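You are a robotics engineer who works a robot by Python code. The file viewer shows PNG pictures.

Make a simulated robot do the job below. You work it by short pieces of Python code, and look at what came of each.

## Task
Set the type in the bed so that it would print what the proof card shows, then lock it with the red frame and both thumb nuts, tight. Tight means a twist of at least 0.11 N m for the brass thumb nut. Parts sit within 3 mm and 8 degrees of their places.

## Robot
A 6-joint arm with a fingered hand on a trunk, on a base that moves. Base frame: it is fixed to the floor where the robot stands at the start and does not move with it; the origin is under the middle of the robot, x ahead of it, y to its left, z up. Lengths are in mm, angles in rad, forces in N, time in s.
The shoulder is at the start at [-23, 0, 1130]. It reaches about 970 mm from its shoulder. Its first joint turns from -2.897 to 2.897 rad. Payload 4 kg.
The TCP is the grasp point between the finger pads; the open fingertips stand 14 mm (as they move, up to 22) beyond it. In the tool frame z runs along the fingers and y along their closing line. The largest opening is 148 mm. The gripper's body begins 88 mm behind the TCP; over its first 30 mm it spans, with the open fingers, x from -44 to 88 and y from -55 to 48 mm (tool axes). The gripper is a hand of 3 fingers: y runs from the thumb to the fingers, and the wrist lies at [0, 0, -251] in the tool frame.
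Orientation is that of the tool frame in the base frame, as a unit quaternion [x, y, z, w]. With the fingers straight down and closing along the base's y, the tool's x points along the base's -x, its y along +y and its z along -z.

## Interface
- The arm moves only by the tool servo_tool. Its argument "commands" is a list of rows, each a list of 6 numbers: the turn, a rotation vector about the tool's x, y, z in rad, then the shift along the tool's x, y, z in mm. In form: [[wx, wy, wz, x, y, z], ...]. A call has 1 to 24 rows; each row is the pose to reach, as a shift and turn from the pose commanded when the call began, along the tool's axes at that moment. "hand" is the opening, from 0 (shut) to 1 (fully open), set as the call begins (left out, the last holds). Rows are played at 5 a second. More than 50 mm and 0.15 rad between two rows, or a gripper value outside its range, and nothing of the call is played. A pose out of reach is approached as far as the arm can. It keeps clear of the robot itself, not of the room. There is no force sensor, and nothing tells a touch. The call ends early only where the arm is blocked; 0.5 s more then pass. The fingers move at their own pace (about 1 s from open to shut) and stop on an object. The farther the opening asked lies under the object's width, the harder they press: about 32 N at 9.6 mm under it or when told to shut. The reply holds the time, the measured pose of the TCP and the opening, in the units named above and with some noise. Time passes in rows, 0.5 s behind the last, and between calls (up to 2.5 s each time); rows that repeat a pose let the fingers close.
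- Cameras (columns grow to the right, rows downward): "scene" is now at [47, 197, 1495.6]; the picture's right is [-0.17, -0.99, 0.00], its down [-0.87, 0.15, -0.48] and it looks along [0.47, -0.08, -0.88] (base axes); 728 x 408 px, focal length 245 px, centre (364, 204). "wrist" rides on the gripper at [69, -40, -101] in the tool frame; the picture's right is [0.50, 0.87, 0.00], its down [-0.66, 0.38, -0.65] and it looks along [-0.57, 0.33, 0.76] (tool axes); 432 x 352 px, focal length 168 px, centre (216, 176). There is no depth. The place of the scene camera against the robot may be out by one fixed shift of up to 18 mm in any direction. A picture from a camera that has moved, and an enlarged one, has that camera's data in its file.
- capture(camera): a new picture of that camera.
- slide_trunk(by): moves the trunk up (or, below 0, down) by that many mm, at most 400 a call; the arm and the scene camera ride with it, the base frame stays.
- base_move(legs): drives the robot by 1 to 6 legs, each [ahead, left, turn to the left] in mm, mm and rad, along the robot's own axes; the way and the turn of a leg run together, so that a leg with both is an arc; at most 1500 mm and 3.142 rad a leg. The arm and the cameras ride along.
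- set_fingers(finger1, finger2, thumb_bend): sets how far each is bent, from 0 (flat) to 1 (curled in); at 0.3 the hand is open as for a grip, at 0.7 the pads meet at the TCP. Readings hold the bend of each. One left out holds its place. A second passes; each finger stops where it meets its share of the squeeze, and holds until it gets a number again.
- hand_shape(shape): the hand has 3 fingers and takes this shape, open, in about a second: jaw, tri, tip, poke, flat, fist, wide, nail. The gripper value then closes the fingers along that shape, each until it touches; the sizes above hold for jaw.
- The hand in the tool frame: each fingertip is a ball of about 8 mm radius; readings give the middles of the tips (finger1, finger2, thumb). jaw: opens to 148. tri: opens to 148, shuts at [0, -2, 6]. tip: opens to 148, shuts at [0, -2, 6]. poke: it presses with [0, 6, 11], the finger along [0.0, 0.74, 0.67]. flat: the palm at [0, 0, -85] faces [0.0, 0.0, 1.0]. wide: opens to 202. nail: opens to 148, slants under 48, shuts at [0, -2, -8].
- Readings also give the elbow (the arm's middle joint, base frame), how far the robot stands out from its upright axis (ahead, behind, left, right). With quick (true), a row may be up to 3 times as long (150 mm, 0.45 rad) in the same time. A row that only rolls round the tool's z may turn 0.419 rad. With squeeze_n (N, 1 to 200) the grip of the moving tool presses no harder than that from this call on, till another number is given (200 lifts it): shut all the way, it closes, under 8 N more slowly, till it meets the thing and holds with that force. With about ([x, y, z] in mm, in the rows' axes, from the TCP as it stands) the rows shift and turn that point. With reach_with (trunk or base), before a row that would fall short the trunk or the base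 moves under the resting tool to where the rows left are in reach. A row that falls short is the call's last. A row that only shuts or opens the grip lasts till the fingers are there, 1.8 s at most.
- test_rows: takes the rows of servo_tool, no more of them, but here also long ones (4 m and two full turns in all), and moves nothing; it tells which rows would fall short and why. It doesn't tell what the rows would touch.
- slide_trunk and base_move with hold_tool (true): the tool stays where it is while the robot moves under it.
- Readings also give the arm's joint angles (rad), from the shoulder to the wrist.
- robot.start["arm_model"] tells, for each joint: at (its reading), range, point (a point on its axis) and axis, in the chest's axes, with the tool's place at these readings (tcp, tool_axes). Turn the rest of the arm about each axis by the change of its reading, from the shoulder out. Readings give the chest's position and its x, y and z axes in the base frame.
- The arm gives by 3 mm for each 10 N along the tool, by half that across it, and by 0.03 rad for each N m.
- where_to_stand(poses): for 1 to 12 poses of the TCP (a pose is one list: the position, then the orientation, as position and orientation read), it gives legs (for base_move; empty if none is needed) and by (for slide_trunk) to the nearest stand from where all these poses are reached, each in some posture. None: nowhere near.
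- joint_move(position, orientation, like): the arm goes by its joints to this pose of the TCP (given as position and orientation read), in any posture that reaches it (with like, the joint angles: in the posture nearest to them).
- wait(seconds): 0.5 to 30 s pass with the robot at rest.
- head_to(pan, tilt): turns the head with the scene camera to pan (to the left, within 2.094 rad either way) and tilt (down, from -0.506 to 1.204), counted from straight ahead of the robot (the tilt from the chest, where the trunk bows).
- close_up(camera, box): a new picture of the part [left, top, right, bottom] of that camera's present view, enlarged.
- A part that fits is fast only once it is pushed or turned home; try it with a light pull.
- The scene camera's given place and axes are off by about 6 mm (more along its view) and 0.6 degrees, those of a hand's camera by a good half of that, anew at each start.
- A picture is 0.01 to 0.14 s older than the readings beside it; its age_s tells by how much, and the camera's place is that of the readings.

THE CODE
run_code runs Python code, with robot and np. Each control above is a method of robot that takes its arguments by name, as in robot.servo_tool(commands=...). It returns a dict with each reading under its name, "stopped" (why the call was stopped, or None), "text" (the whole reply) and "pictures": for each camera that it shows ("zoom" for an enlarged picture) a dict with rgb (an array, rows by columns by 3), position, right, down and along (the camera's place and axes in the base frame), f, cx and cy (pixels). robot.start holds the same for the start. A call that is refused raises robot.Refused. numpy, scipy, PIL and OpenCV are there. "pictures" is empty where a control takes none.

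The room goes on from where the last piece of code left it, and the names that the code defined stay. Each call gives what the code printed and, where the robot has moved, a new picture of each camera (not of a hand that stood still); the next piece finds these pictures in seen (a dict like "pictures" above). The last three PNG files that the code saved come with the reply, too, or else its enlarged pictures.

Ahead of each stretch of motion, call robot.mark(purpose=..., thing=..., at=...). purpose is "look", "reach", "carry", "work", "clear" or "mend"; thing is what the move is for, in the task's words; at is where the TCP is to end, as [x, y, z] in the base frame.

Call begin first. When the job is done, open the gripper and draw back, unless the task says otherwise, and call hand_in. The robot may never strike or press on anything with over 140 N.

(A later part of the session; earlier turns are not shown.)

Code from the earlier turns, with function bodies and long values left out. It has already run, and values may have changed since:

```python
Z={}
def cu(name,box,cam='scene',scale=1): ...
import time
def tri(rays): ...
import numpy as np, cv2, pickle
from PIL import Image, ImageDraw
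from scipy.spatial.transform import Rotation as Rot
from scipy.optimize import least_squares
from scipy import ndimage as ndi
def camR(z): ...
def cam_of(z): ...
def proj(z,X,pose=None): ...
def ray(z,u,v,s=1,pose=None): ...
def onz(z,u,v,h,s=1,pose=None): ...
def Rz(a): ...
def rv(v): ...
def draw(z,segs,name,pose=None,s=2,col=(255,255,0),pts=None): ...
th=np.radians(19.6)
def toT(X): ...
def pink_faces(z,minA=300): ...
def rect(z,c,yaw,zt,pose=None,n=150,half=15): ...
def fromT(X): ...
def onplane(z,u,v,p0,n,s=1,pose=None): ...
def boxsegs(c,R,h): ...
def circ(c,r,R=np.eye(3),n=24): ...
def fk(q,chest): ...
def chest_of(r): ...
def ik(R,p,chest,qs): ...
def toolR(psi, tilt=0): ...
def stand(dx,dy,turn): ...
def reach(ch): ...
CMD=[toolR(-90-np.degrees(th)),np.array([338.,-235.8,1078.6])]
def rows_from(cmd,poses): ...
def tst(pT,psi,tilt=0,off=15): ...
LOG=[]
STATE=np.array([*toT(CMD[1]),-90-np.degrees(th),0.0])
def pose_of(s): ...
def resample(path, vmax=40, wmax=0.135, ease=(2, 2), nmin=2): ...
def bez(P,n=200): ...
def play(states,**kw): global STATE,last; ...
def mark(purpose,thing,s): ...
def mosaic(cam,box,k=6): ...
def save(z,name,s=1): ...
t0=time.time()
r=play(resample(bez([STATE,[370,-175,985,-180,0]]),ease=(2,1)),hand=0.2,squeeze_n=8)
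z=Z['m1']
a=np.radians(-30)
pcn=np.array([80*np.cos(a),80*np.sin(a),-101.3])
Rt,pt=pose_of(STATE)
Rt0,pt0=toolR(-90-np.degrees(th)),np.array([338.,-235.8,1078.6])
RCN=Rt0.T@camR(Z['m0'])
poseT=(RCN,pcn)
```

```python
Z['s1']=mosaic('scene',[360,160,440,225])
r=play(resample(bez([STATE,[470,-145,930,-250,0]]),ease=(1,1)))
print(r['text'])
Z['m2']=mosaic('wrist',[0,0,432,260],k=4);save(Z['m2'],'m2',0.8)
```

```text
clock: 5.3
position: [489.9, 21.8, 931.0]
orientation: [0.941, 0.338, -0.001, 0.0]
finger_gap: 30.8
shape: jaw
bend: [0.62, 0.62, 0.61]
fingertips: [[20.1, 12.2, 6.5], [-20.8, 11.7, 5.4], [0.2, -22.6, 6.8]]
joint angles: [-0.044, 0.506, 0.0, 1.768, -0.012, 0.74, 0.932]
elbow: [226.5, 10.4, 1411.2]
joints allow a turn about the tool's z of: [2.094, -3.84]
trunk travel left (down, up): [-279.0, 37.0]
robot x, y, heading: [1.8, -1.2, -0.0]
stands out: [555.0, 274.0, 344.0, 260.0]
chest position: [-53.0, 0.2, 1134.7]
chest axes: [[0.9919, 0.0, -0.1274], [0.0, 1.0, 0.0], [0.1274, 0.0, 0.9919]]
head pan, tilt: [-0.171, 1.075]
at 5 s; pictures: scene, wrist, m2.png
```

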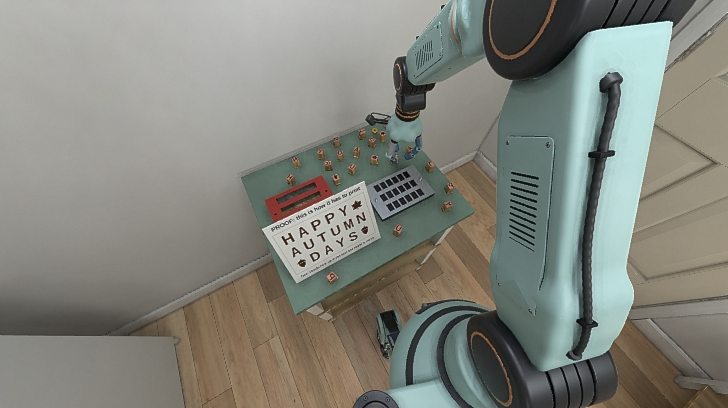

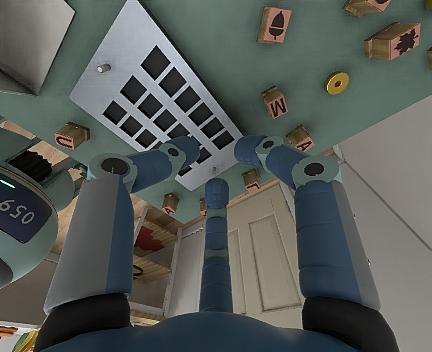

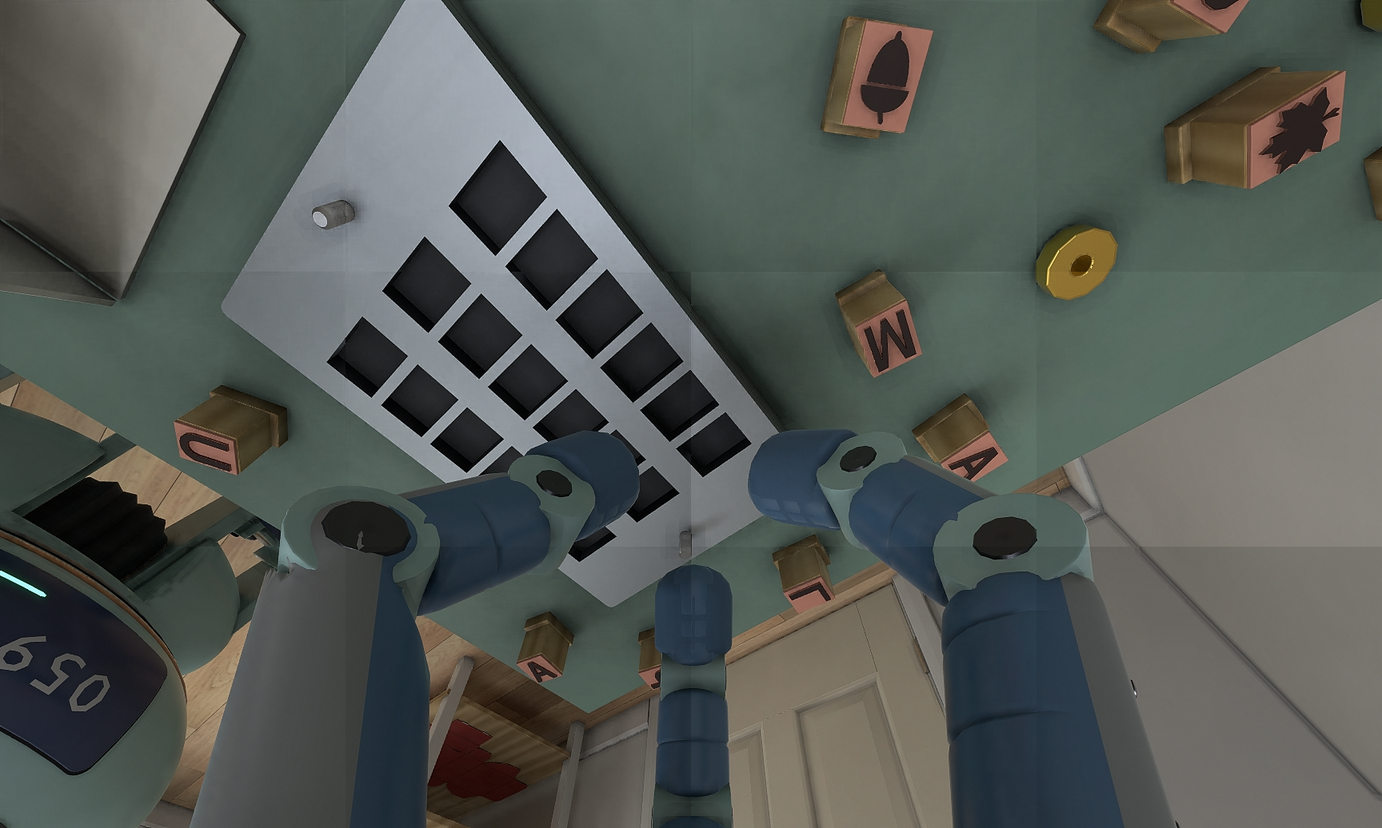

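```python
lib=r'''
def bil(im,P):
    P=np.asarray(P,np.float32);sh=P.shape[:-1]
    out=np.stack([ndi.map_coordinates(im[...,c],[P[...,1].ravel(),P[...,0].ravel()],order=1,mode='nearest') for c in range(im.shape[2])],-1)
    return out.reshape(*sh,im.shape[2])
def fim(z):
    if 'fl' not in z: z['fl']=cv2.GaussianBlur(z['rgb'].astype(np.float32),(0,0),0.7)
    return z['fl']
def edge_search(z,pose,A,Bb,ts,rng,score,side=2.5):
    """A,Bb: ends of 3D edges (n,3) ; ts: params. returns found px, normal, strength. normal = left-hand side of a->b in picture"""
    X=A+(Bb-A)*ts[:,None]
    q=proj(z,X,pose);q2=proj(z,X+(Bb-A)*1e-3,pose);t=q2-q;t/=np.linalg.norm(t,axis=1)[:,None]+1e-12
    n=np.c_[t[:,1],-t[:,0]]
    o=np.arange(-rng-side-1,rng+side+1.01,0.5)
    im=fim(z)
    prof=sum(bil(im,q[:,None]+n[:,None]*o[None,:,None]+t[:,None]*k) for k in(-1,0,1))/3
    k=int(side*2)
    g,ok=score(prof,k)
    g=np.where(ok,g,0)
    g[:,np.abs(o)>rng]=0
    i=np.clip(g.argmax(1),2,len(o)-3);ar=np.arange(len(i));st=g[ar,i]
    gg,_=score(prof,k)
    a,b,c=gg[ar,i-2],gg[ar,i],gg[ar,i+2]
    d=np.clip(0.5*(a-c)/(a-2*b+c-1e-9),-1,1)
    f=q+n*(o[i]+d)[:,None]
    H,W=im.shape[:2]
    ins=(q[:,0]>6)&(q[:,0]<W-7)&(q[:,1]>6)&(q[:,1]<H-7)&(((X-pose[1])@pose[0])[:,2]>20)
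    return f,n,np.where(ins,st,0)
def sh(a,k): return np.roll(a,-k,axis=1)
def sc_pocket(prof,k):
    # normal points to the outside (bright, grey), inside is dark
    L=prof.mean(2);g=sh(L,1)-sh(L,-1);o=sh(prof,k);i=sh(prof,-k)
    ok=(i.mean(2)<0.62*o.mean(2))&(o[...,2]>=o[...,1]*0.97)&(o[...,0]>o[...,2]*0.78)&(o.mean(2)>60)&(i[...,2]<i[...,0]*1.35+6)&(i[...,0]<i[...,2]*1.2+6)
    return g,ok
def bed_edges(dims,skip=()):
    px,py,hl,hw=dims;A=[];Bb=[]
    for r in range(3):
        for c in range(6):
            if (r,c) in skip: continue
            o=np.array([px*(r-1),py*(c-2.5),0]);C=[o+[hl,hw,0],o+[hl,-hw,0],o+[-hl,-hw,0],o+[-hl,hw,0]]
            for i in range(4): A.append(C[i]);Bb.append(C[(i+1)%4])
    return np.array(A),np.array(Bb)
def bed_obs(z,pose,bedR,bedp,dims,rng,skip=(),m=5):
    A,Bb=bed_edges(dims,skip);e=np.repeat(np.arange(len(A)),m);ts=np.tile(np.linspace(0.18,0.82,m),len(A))
    f,n,st=edge_search(z,pose,A[e]@bedR.T+bedp,Bb[e]@bedR.T+bedp,ts,rng,sc_pocket)
    k=st>8
    return dict(e=e[k],t=ts[k],f=f[k],n=n[k],skip=skip)
def bed_res(z,pose,bedR,bedp,dims,ob):
    A,Bb=bed_edges(dims,ob['skip']);X=A[ob['e']]+(Bb-A)[ob['e']]*ob['t'][:,None]
    return ((proj(z,X@bedR.T+bedp,pose)-ob['f'])*ob['n']).sum(1)
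def corr(pose,c):
    R,p=pose;return R@rv(np.array(c[:3])/1000),p+R@np.array(c[3:6])
'''
open('lib1.py','w').write(lib);exec(lib)
dims=np.array([39,22,12.75,9.0]);bed=np.array([*fromT([408,-124,835]),th])
def pnp_init(z,pts,s):
    # pts: list of (bed-frame point, pixel)
    def f(c): return (proj(z,np.array([a for a,b in pts])@Rz(bed[3]).T+bed[:3],corr(cam_of(z),c))-(np.array([b for a,b in pts])+0.5)/s+0.5).ravel()
    return least_squares(lambda c:np.r_[f(c),c[:3]/20,c[3:]/10],np.zeros(6)).x
def fit_view(z,c0,rngs=(10,5,2.5),skip=()):
    c=np.array(c0,float)
    for rng in rngs:
        ob=bed_obs(z,corr(cam_of(z),c),Rz(bed[3]),bed[:3],dims,rng,skip)
        s=least_squares(lambda c:np.r_[bed_res(z,corr(cam_of(z),c),Rz(bed[3]),bed[:3],dims,ob),c[:3]/50,c[3:]/30],c,loss='soft_l1',f_scale=0.5);c=s.x
    return c,ob,np.median(np.abs(s.fun))
OB={}
for k in ['s0','m0','m1','m2']:
    z=Z[k];c,ob,e=fit_view(z,np.zeros(6),(16,12,8,4,2.5));OB[k]=ob;print(k,c,len(ob['e']),e)
    A,Bb=bed_edges(dims);R=Rz(bed[3])
    if k in('m1','m2','s0'): draw(z,list(zip(A@R.T+bed[:3],Bb@R.T+bed[:3])),'d'+k,corr(cam_of(z),c),s=1,pts=ob['f'])
```

```text
s0 [ 4.74 -4.49 -7.88  3.84  7.25 -6.14] 360 0.10093232567225058
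m0 [  0.19   3.2  -14.96  -1.38   4.96   4.53] 360 0.0835081418667105
m1 [ -3.05   2.26 -13.65  -1.55   0.08  -1.44] 138 0.39330084946636235
m2 [ -2.09   2.72 -16.64  -4.36   9.24   4.83] 288 0.08790624681160554
at 5 s; pictures: ds0.png, dm1.png, dm2.png
```

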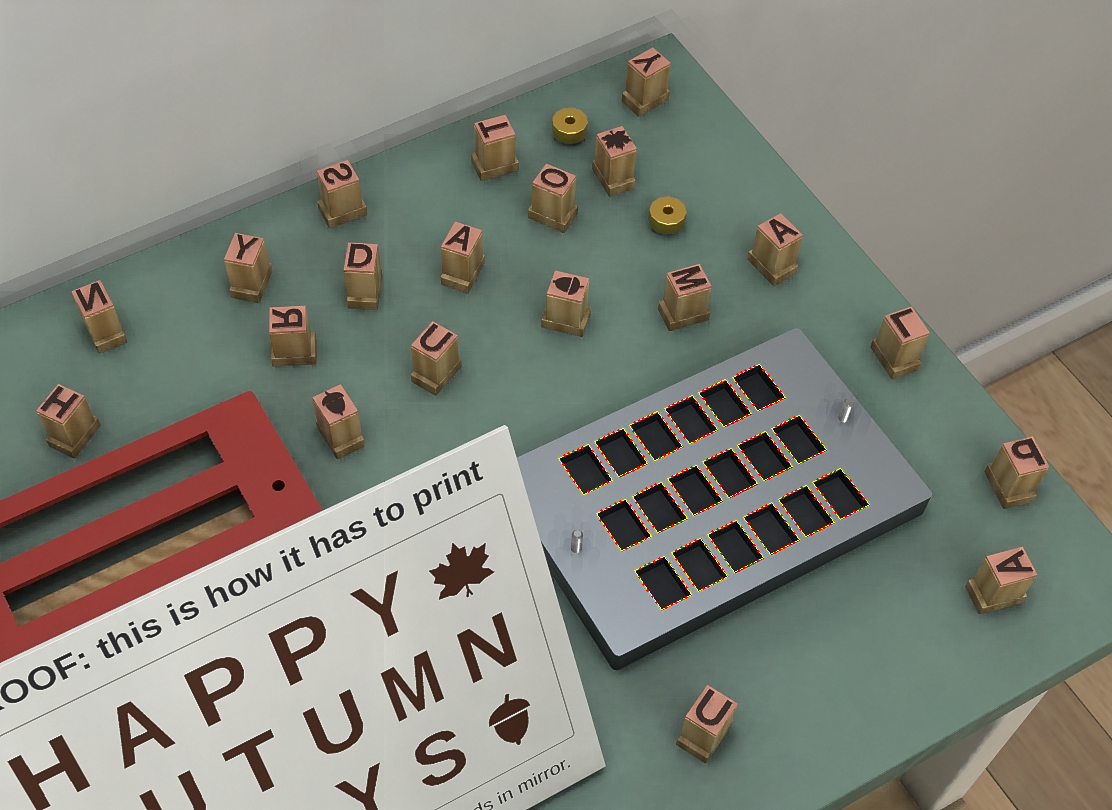

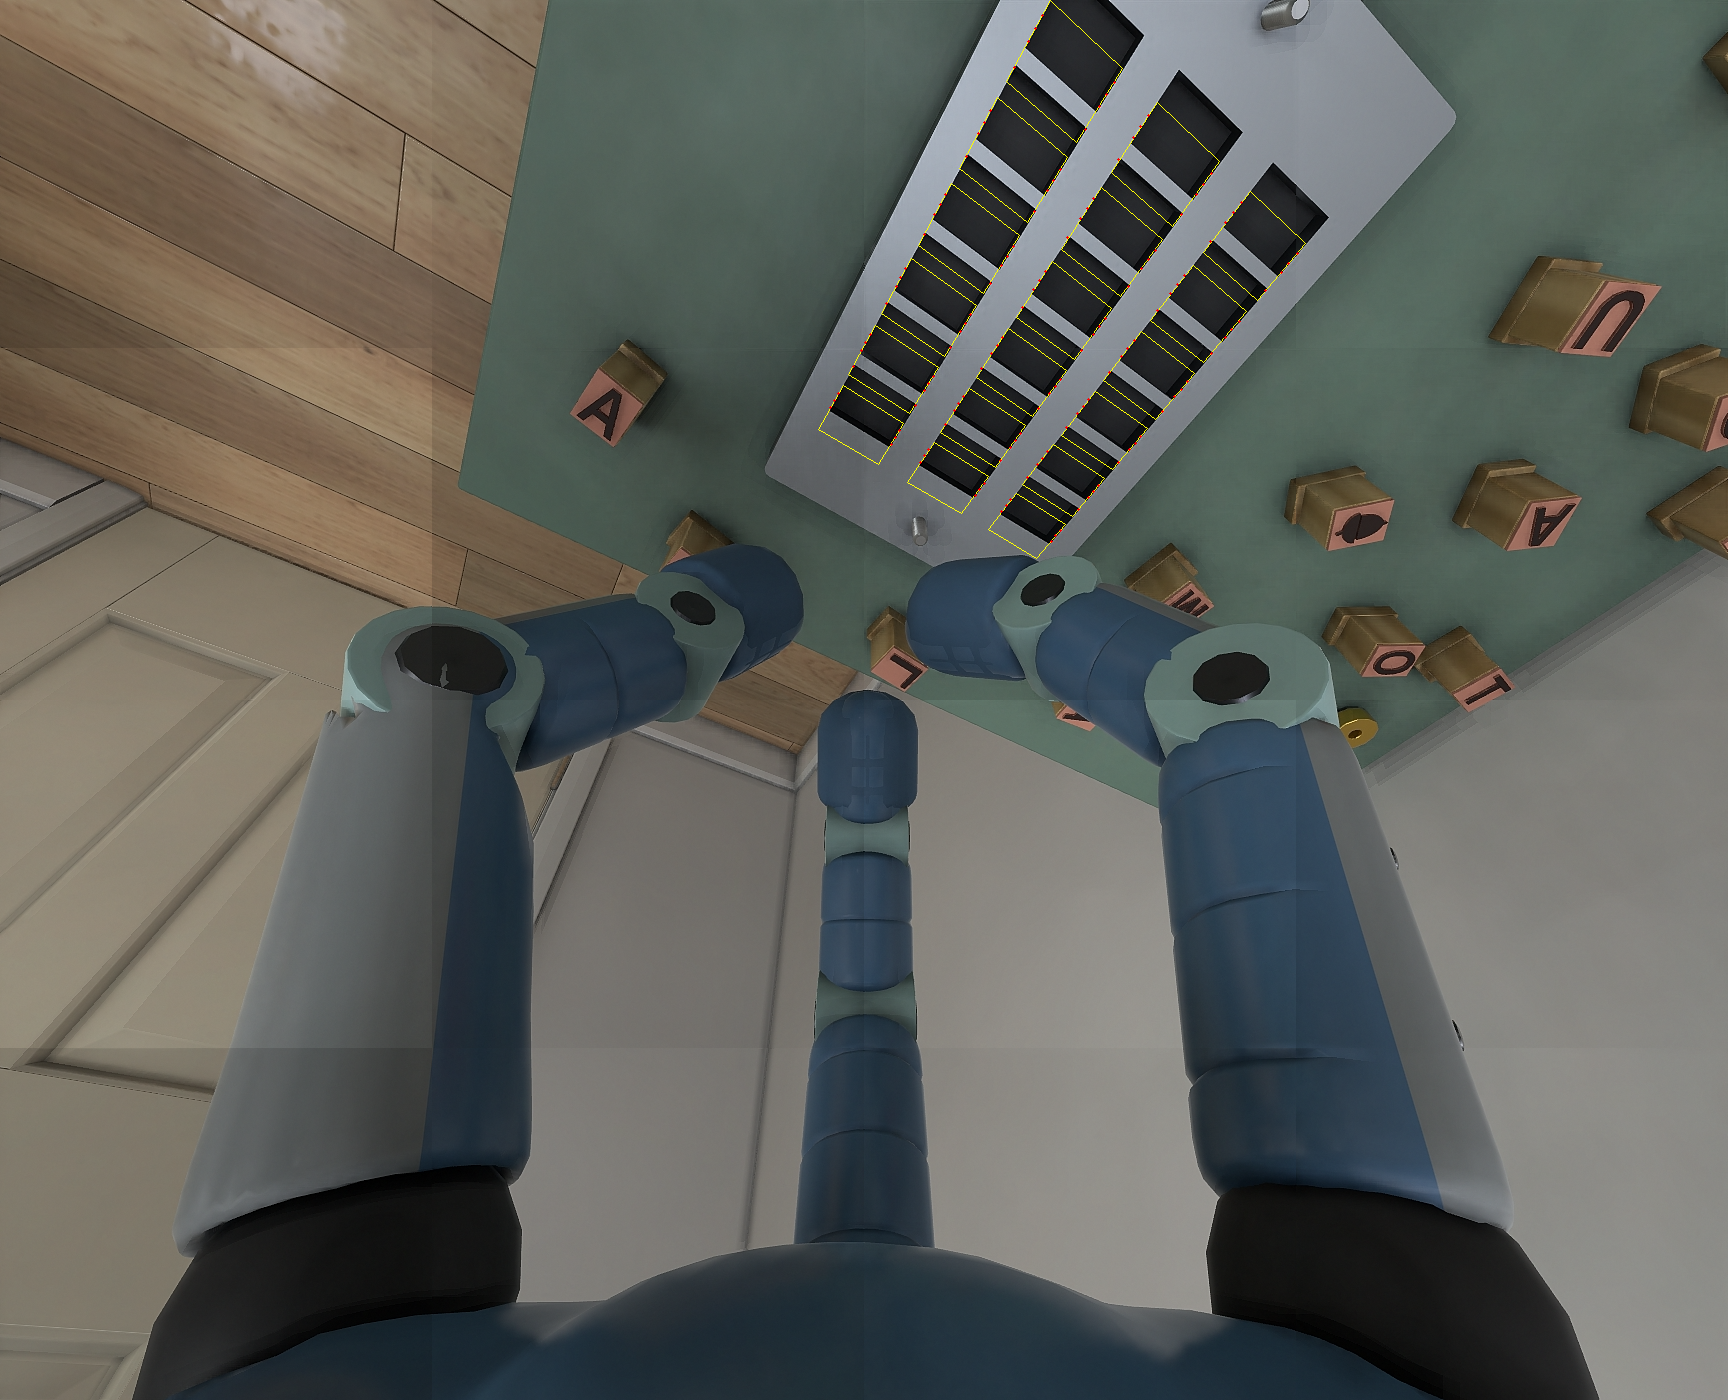

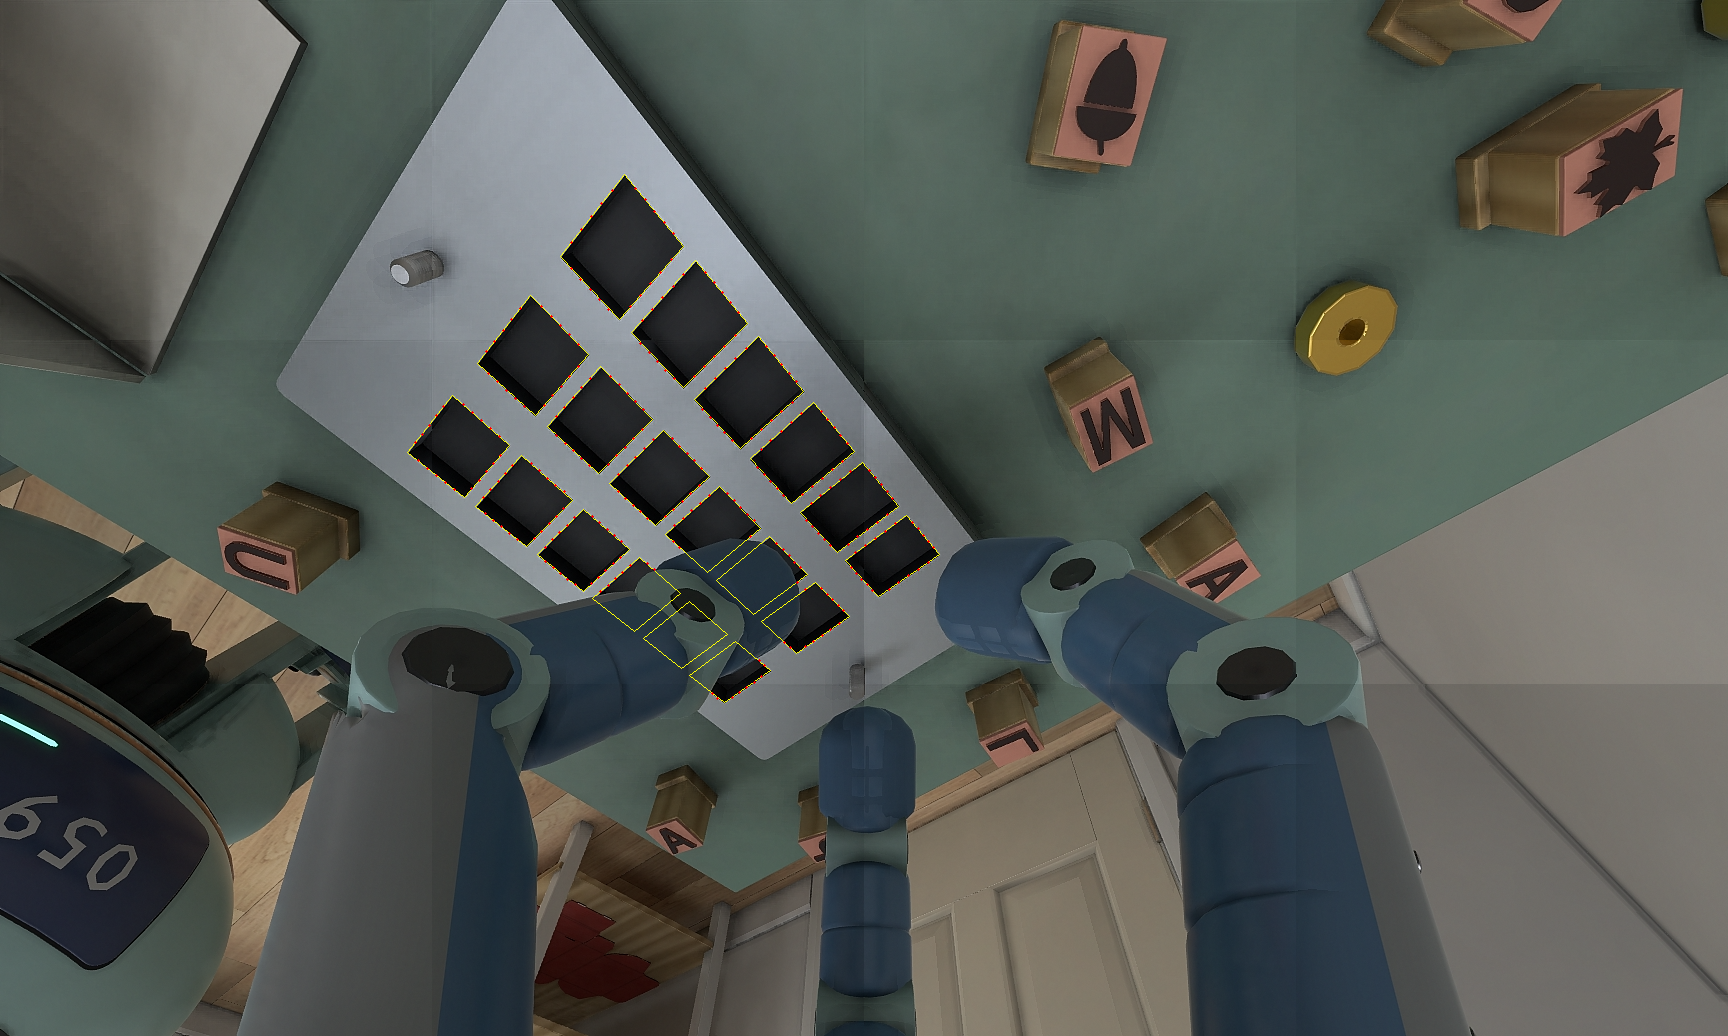

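```python
c,ob,e=fit_view(Z['m1'],[-1,3,-15,-3,7,4.7],(16,12,8,4,2.5));OB['m1']=ob;print(c,len(ob['e']),e)
def bundle(keys,skeys,x0=None,sig=(0.3,0.15),verbose=True):
    def unpack(x): return x[:4],x[4:8],x[8:14],x[14:20],x[20:].reshape(-1,6)
    def f(x):
        b,d,cw,cs,dv=unpack(x);R=Rz(b[3]/1000);out=[]
        for k,e in zip(keys,dv): out.append(bed_res(Z[k],corr(corr(cam_of(Z[k]),cw),e),R,b[:3],d,OB[k])/0.3)
        for k in skeys: out.append(bed_res(Z[k],corr(cam_of(Z[k]),cs),R,b[:3],d,OB[k])/0.3)
        out+= [cw[:3]/10,cw[3:]/4,cs[:3]/15,cs[3:]/15,(dv[:,:3]/sig[0]).ravel(),(dv[:,3:]/sig[1]).ravel()]
        return np.concatenate(out)
    x=np.r_[bed[:3],bed[3]*1000,dims,np.zeros(12+6*len(keys))]
    s=least_squares(f,x,loss='soft_l1',f_scale=2,x_scale='jac')
    sd=np.sqrt(np.diag(np.linalg.inv(s.jac.T@s.jac)))
    if verbose:
        for nme,a,b in zip(['bed','dims','cw','cs','dv'],unpack(s.x),unpack(sd)): print(nme,a,'+-',b if nme!='dv' else '')
    return unpack(s.x)
b,d,cw,cs,dv=bundle(['m0','m1','m2'],['s0'])
print(toT(b[:3]),np.degrees(b[3]/1000))
```

```text
[ -1.47  -0.08 -15.64  -4.72   5.85   2.79] 355 0.07770834607289107
bed [428.01  23.34 828.58 342.62] +- [0.44 0.32 4.39 2.83]
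dims [39.65 22.4  13.11  9.15] +- [0.07 0.04 0.02 0.02]
cw [ -1.04   2.21 -15.75  -2.47   3.44   3.39] +- [0.43 1.83 2.15 0.62 2.87 3.33]
cs [  4.91  -5.33  -8.25  -0.98  10.06 -14.02] +- [0.84 1.69 2.49 1.66 2.32 4.01]
dv [[ 0.41  0.21  0.15  0.03 -0.05  0.02]
 [-0.18 -0.63  0.53 -0.01  0.11 -0.02]
 [-0.18  0.26 -1.4  -0.02 -0.05  0.  ]] +- 
[ 411.04 -121.59  828.58] 19.630849493720916
at 5 s; pictures: none, as the robot has not moved
```

```python
Z['ft2']=mosaic('wrist',[150,125,285,215])
lib=r'''
FD=np.array([[np.cos(np.radians(30)),0.5,0],[-np.cos(np.radians(30)),0.5,0],[0,-1,0]])
def tip_sil(c,i,pose,ax,n=72):
    rad=FD[i];lat=np.cross([0,0,1],rad);M=np.c_[lat*ax[0],rad*ax[1],np.array([0,0,1.])*ax[2]]
    e=np.linalg.solve(M,pose[1]-c);d=np.linalg.norm(e);e/=d
    u=np.cross(e,[0.3,0.2,0.9]);u/=np.linalg.norm(u);v=np.cross(e,u)
    a=np.linspace(0,2*np.pi,n,endpoint=False)[:,None]
    S=e/d+np.sqrt(1-1/d**2)*(np.cos(a)*u+np.sin(a)*v)
    return c+S@M.T,S@np.c_[lat,rad,[0,0,1]].T
def sc_blue(prof,k):
    b=(prof[...,2]-0.5*prof[...,1]-0.5*prof[...,0])/(prof.mean(2)+25)*100
    g=np.linalg.norm(sh(prof,1)-sh(prof,-1),axis=2)
    return g,(sh(b,-k)>14)&(sh(b,k)<11)
'''
open('lib2.py','w').write(lib);exec(lib)
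def sym(r,zz=6): return [FD[i]*r[i]+[0,0,zz] for i in range(3)]
Z['w0']=dict(robot.start['pictures']['wrist'])
TV=[('ft2',sym([23.6,23.6,22.8]),[0,1,2],[-0.65,-0.65,-0.45]),('f3',sym([82]*3),[0],[0.15]*3),('w2',sym([82]*3),[1],[0.15]*3),('m0',sym([82]*3),[0,1],[0.15]*3),('w0',sym([82]*3),[2],[0.15]*3)]
def tipfit(x):
    for rng in (14,8,4):
        obs=[]
        pose=corr((RCN,pcn),np.r_[cw[:3],x[:3]])
        for k,T,ii,sl in TV:
            z=Z[k]
            for i in ii:
                X,N=tip_sil(T[i],i,pose,[x[3],x[4],x[5]])
                dd=FD[i]*np.sin(sl[i])+np.array([0,0,np.cos(sl[i])])
                sel=np.nonzero(N@dd>0.05)[0]
                A=X[sel];Bb=A+(X[(sel+1)%72]-X[sel-1])
                q=proj(z,A,pose);c=proj(z,T[i],pose);t=proj(z,Bb,pose)-q
                if ((q-c)*np.c_[t[:,1],-t[:,0]]).sum()<0: Bb=2*A-Bb
                f,n,stn=edge_search(z,pose,A,Bb,np.zeros(len(A)),max(2,rng*z['f']/1000),sc_blue)
                kk=stn>5;obs.append((k,T[i],i,sel[kk],f[kk],n[kk]))
        def res(x):
            pose=corr((RCN,pcn),np.r_[cw[:3],x[:3]])
            return np.concatenate([((proj(Z[k],tip_sil(T,i,pose,x[3:6])[0][sel],pose)-f)*n).sum(1)*120/Z[k]['f']/0.2 for k,T,i,sel,f,n in obs if len(sel)]+[(x[4:6]-8)/0.2])
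        s=least_squares(res,x,loss='soft_l1');x=s.x
    return x,obs,s
x,obs,s=tipfit(np.r_[cw[3:],10.5,8,8]);print(x,[(o[0],o[2],len(o[3])) for o in obs],np.median(np.abs(s.fun))*0.2)
print('tool-frame shift: tips',RCN@x[:3],' bundle',RCN@cw[3:])
pose=corr((RCN,pcn),np.r_[cw[:3],x[:3]])
for k,T,ii,sl in TV[:2]:
    S=[]
    for i in ii:
        X,_=tip_sil(T[i],i,pose,x[3:6]);S+=list(zip(X,np.roll(X,1,0)))
    draw(Z[k],S,'d'+k,pose,pts=np.vstack([o[4] for o in obs if o[0]==k]))
```

```text
[-1.03  0.81  6.16  8.57  8.16  8.12] [('ft2', 0, 20), ('ft2', 1, 8), ('ft2', 2, 9), ('f3', 0, 22), ('w2', 1, 1), ('m0', 0, 5), ('m0', 1, 2), ('w0', 2, 9)] 0.25424971280473324
tool-frame shift: tips [-4.54  1.43  4.12]  bundle [-5.41  0.27  0.31]
at 5 s; pictures: dft2.png, df3.png
```

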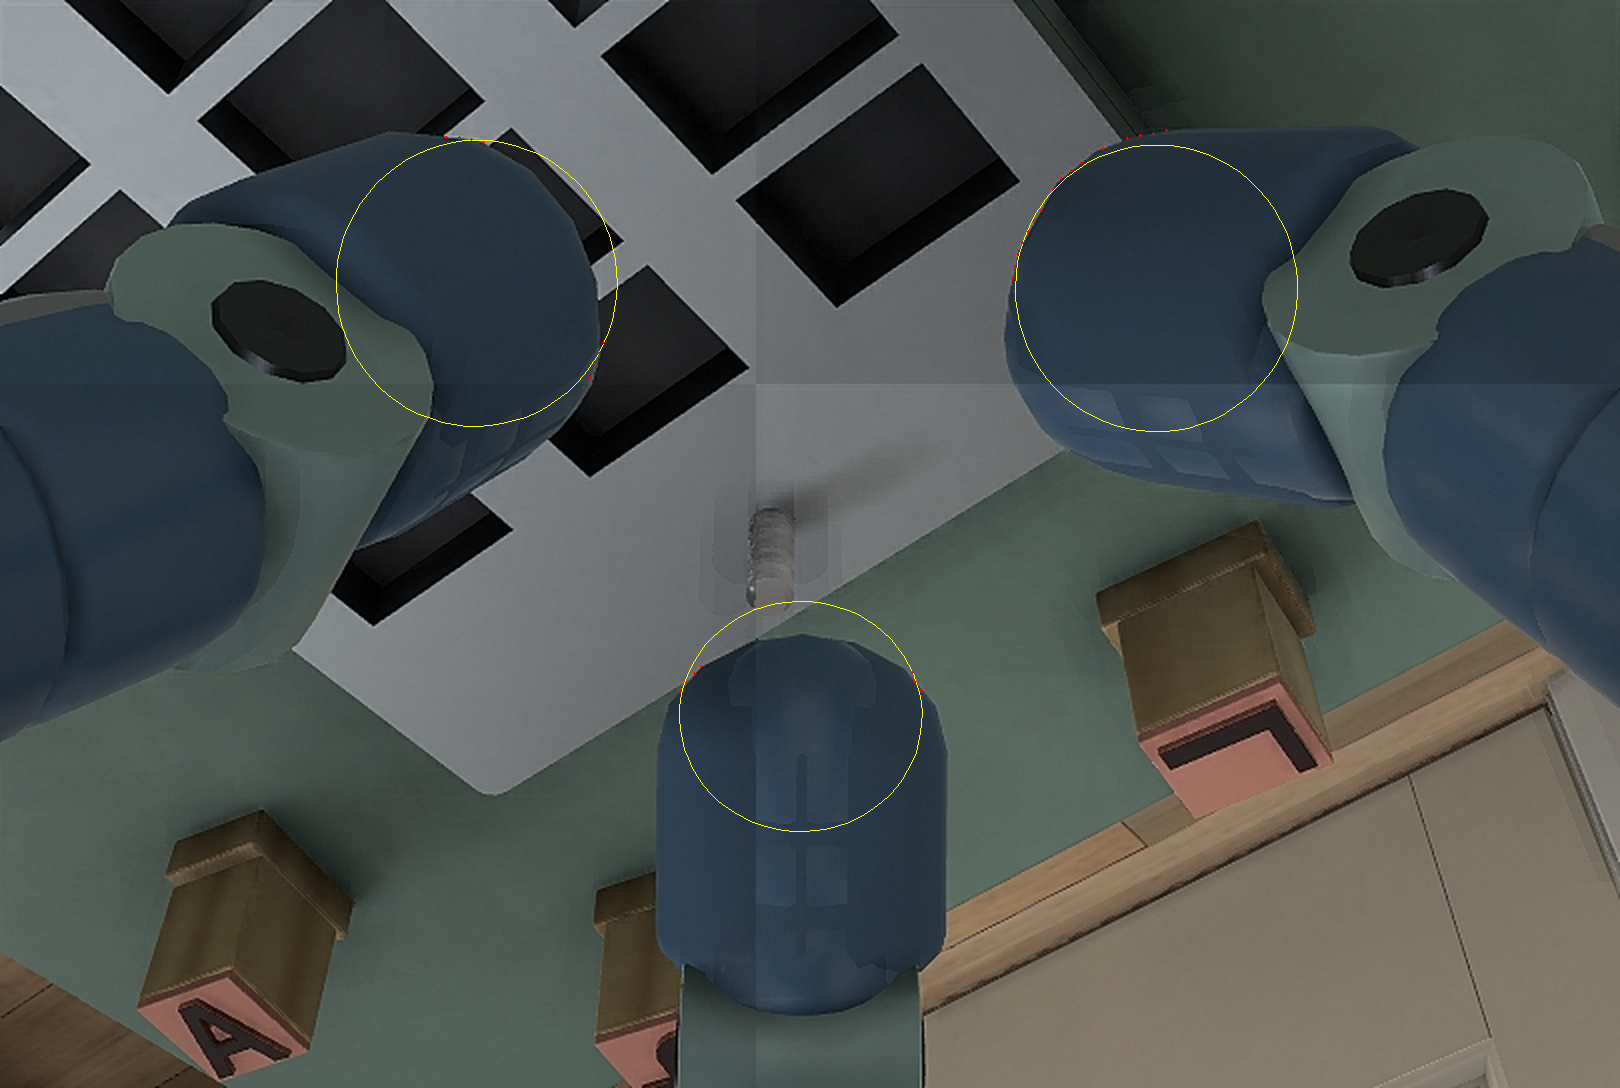

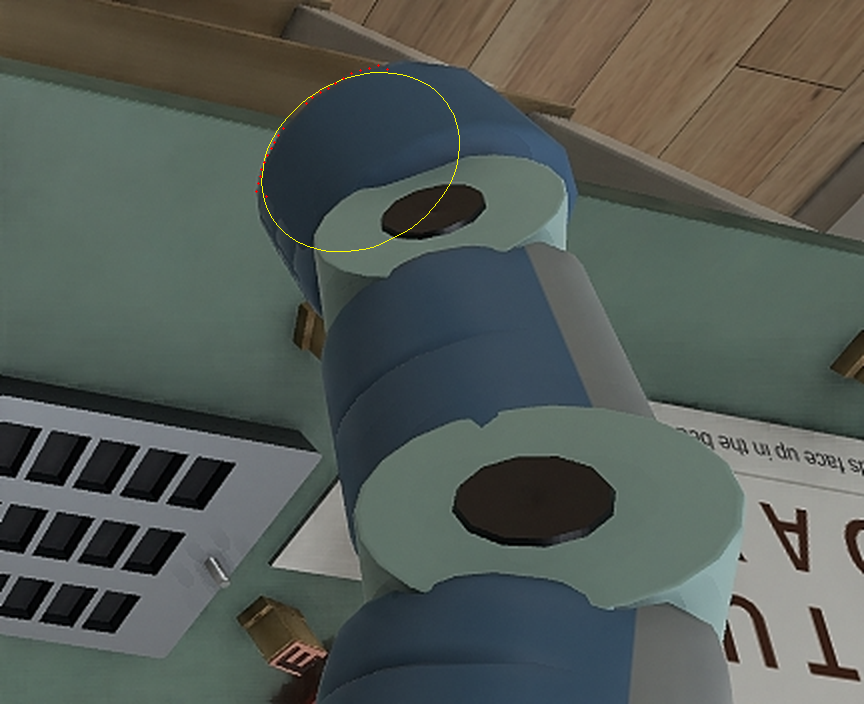

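```python
SIL=[('ft2',2,2,22.8,[(440,134),(490,143),(535,170),(575,222),(597,282),(600,345),(590,388),(560,428)]),
('ft2',2,0,23.6,[(1170,128),(1105,148),(1050,195),(1018,255),(1004,330),(1012,385),(1035,425),(1070,452)]),
('ft2',2,1,23.6,[(659,750),(668,708),(700,668),(755,640),(802,634),(850,642),(905,670),(937,710),(947,755)]),
('f3',2,0,82,[(262,225),(258,195),(270,150),(310,100),(360,72),(410,62)]),
('f2',2,1,82,[(378,130),(388,105),(405,87),(432,78),(460,85),(480,105),(490,130)]),
('w2',3,1,82,[(0,686),(40,684),(100,697),(160,745),(190,800),(203,880)])]
def silres(x,mode):
    pose=(RCN@rv(cw[:3]/1000),pcn+x[:3]);out=[]
    for k,s,i,r_,P in SIL:
        c=FD[i]*r_+[0,0,6];lat=np.cross([0,0,1],FD[i])
        D=[ray(Z[k],u,v,s,pose)[1] for u,v in P]
        for a,b in zip(D[:-1],D[1:]):
            n=np.cross(a,b);n/=np.linalg.norm(n)
            if n@(c-pose[1])>0:n=-n
            nl=n@lat
            h=x[4]+(x[3]-x[4])*abs(nl) if mode==0 else np.sqrt(x[3]**2*nl**2+x[4]**2*(1-nl**2))
            out.append(n@(c-pose[1])+h)
    return np.array(out)
for mode in(0,1):
    s=least_squares(lambda x:np.r_[silres(x,mode)/0.4,(x[:2]-[-5.4,0.3])/2.0],[-5,0,0,10.5,8]);print(mode,s.x,np.std(silres(s.x,mode)),np.sqrt(np.diag(np.linalg.inv(s.jac.T@s.jac))));print(silres(s.x,mode))
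for S_,r in LOG: print(toolR(S_[3]).T@(np.array(r['position'])-fromT(S_[:3])))
for k in ['m0','m1','m2']:
    S_=Z[k]['state'];R,p=pose_of(S_);Rm=camR(Z[k])@RCN.T;pm=Z[k]['position']-Rm@pcn
    print(k,toT(pm-p),Rot.from_matrix(R.T@Rm).as_rotvec()*1000)
```

```text
0 [-4.18  1.63  7.71  9.7   8.17] 0.6580227739986814 [0.29 0.2  0.43 0.14 0.2 ]
[-0.82 -0.06  0.81  1.2   1.14  0.67  0.18 -1.12 -0.29  0.26  0.39 -0.06 -0.68 -0.1   0.34  0.46  0.54  0.16  0.08  0.17 -0.25 -0.6  -1.24 -0.69 -0.29 -0.38
 -0.62  1.32  1.38  0.79  0.16  0.08 -0.43 -0.25 -0.29 -0.31 -0.64 -1.01]
1 [-4.01  1.53  7.41  9.94  8.26] 0.6159293524222735 [0.29 0.2  0.44 0.16 0.17]
[-0.83  0.01  0.83  1.09  0.95  0.51  0.21 -1.08 -0.23  0.2   0.22 -0.23 -0.57 -0.29  0.54  0.45  0.35  0.13  0.04 -0.01 -0.28 -0.41 -0.98 -0.73 -0.34 -0.32
 -0.6   1.51  1.37  0.71  0.13  0.05 -0.26 -0.12 -0.3  -0.39 -0.53 -0.79]
[ 1.03 -0.98  1.4 ]
[-0.69 -1.53 -1.  ]
m0 [ 0.16  1.11 -0.1 ] [0. 0. 0.]
m1 [-1.    2.19 -0.3 ] [0.05 2.9  0.66]
m2 [-0.66  0.58  0.45] [-3.06  1.1   1.42]
at 5 s; pictures: none, as the robot has not moved
```

```python
for k in ['m0','m1','m2','s0']:
    z=Z[k]
    def f(x):
        zz=dict(z);zz['f']=z['f']*(1+x[6]/1000)
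        return np.r_[bed_res(zz,corr(cam_of(z),x[:6]),Rz(bed[3]),bed[:3],np.r_[39,x[7:10]],OB[k]),x[6]/(100 if k in('m1','m2') else 0.1)]
    s=least_squares(f,np.r_[0,0,-15,0,0,0,0,22,12.75,9],loss='soft_l1',f_scale=0.3)
    print(k,s.x,np.sqrt(np.diag(np.linalg.inv(s.jac.T@s.jac)))*0.15)
    print('   rot in base',camR(z)@s.x[:3],' in tool',RCN@s.x[:3])
```

```text
m0 [  0.14   3.04 -15.02  -1.61   4.98   3.74   0.    22.04  12.9    8.99] [0.71 1.07 0.24 0.58 0.3  0.13 0.01 0.02 0.01 0.01]
   rot in base [-6.6  -3.64 13.35]  in tool [  6.6   -3.64 -13.35]
m1 [ -1.92   0.46 -15.09  -5.02   5.91   2.54  -0.57  22.03  12.9    9.02] [0.41 0.42 0.33 0.13 0.12 0.12 0.57 0.01 0.   0.  ]
   rot in base [-8.48  4.7  11.73]  in tool [  7.3   -6.42 -11.7 ]
m2 [ -2.17   2.53 -16.81  -4.2    9.31   4.51  -0.38  22.04  12.91   9.02] [0.37 0.39 0.26 0.09 0.1  0.11 0.56 0.01 0.   0.  ]
   rot in base [ 1.11  9.3  14.35]  in tool [  6.79  -6.42 -14.36]
s0 [ 4.73 -4.4  -7.9   3.7   7.29 -6.67 -0.   22.03 12.81  8.94] [0.83 2.43 0.45 1.97 0.56 0.47 0.01 0.04 0.01 0.02]
   rot in base [-0.69 -4.68  9.04]  in tool [ 9.73 -0.14 -3.09]
at 5 s; pictures: none, as the robot has not moved
```

```python
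def bundle(keys,skeys,sig=(1.3,0.5),verbose=True,zprior=(6.0,1.0)):
    def unpack(x): return x[:4],x[4:8],x[8:14],x[14:20],x[20:].reshape(-1,6)
    def f(x):
        b,d,cw,cs,dv=unpack(x);R=Rz(b[3]/1000);out=[]
        for k,e in zip(keys,dv): out.append(bed_res(Z[k],corr(corr(cam_of(Z[k]),cw),e),R,b[:3],d,OB[k])/0.3)
        for k in skeys: out.append(bed_res(Z[k],corr(cam_of(Z[k]),cs),R,b[:3],d,OB[k])/0.3)
        t=RCN@cw[3:]
        out+= [cw[:3]/20,(t-[-4.1,1.5,zprior[0]])/[1,1,zprior[1]],cs[:3]/15,cs[3:]/15,(dv[:,:3]/sig[0]).ravel(),(dv[:,3:]/sig[1]).ravel()]
        return np.concatenate(out)
    x=np.r_[bed[:3],bed[3]*1000,dims,cw,cs,np.zeros(6*len(keys))]
    s=least_squares(f,x,loss='soft_l1',f_scale=2,x_scale='jac')
    sd=np.sqrt(np.diag(np.linalg.inv(s.jac.T@s.jac)))
    if verbose:
        for nme,a,b in zip(['bed','dims','cw','cs','dv'],unpack(s.x),unpack(sd)): print(nme,a,'+-',b if nme!='dv' else '')
    return unpack(s.x)
b,d,cw,cs,dv=bundle(['m0','m1','m2'],['s0']);bed=np.r_[b[:3],b[3]/1000];dims=d
print(toT(b[:3]),np.degrees(b[3]/1000),RCN@cw[3:])
Z['k1']=mosaic('wrist',[245,1,432,125]);save(Z['k1'],'k1',1.4)
cu('k2',[40,105,112,163],cam='wrist',scale=3)
```

```text
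bed [428.97  23.58 822.91 334.89] +- [0.68 0.61 1.35 4.01]
dims [39.65 22.4  13.11  9.15] +- [0.13 0.07 0.04 0.03]
cw [ -1.36  -2.82 -10.2   -0.95  -0.45   7.55] +- [0.91 2.72 3.14 0.84 0.85 0.89]
cs [ 4.86 -1.51 -1.48 -4.73 11.18 -8.18] +- [0.84 2.18 3.53 2.28 1.43 2.17]
dv [[ 1.26  0.86  0.57  0.12 -0.    0.01]
 [-0.45 -1.29  0.58 -0.15  0.23  0.04]
 [-0.73  0.34 -1.31 -0.02 -0.17  0.01]] +- 
[ 412.02 -121.69  822.91] 19.187924071713933 [-4.46  1.48  6.01]
k2 6.00 times; it has an f, cx and cy of its own 1008.5 1056.0 428.0
at 5 s; pictures: k1.png, k2.png
```

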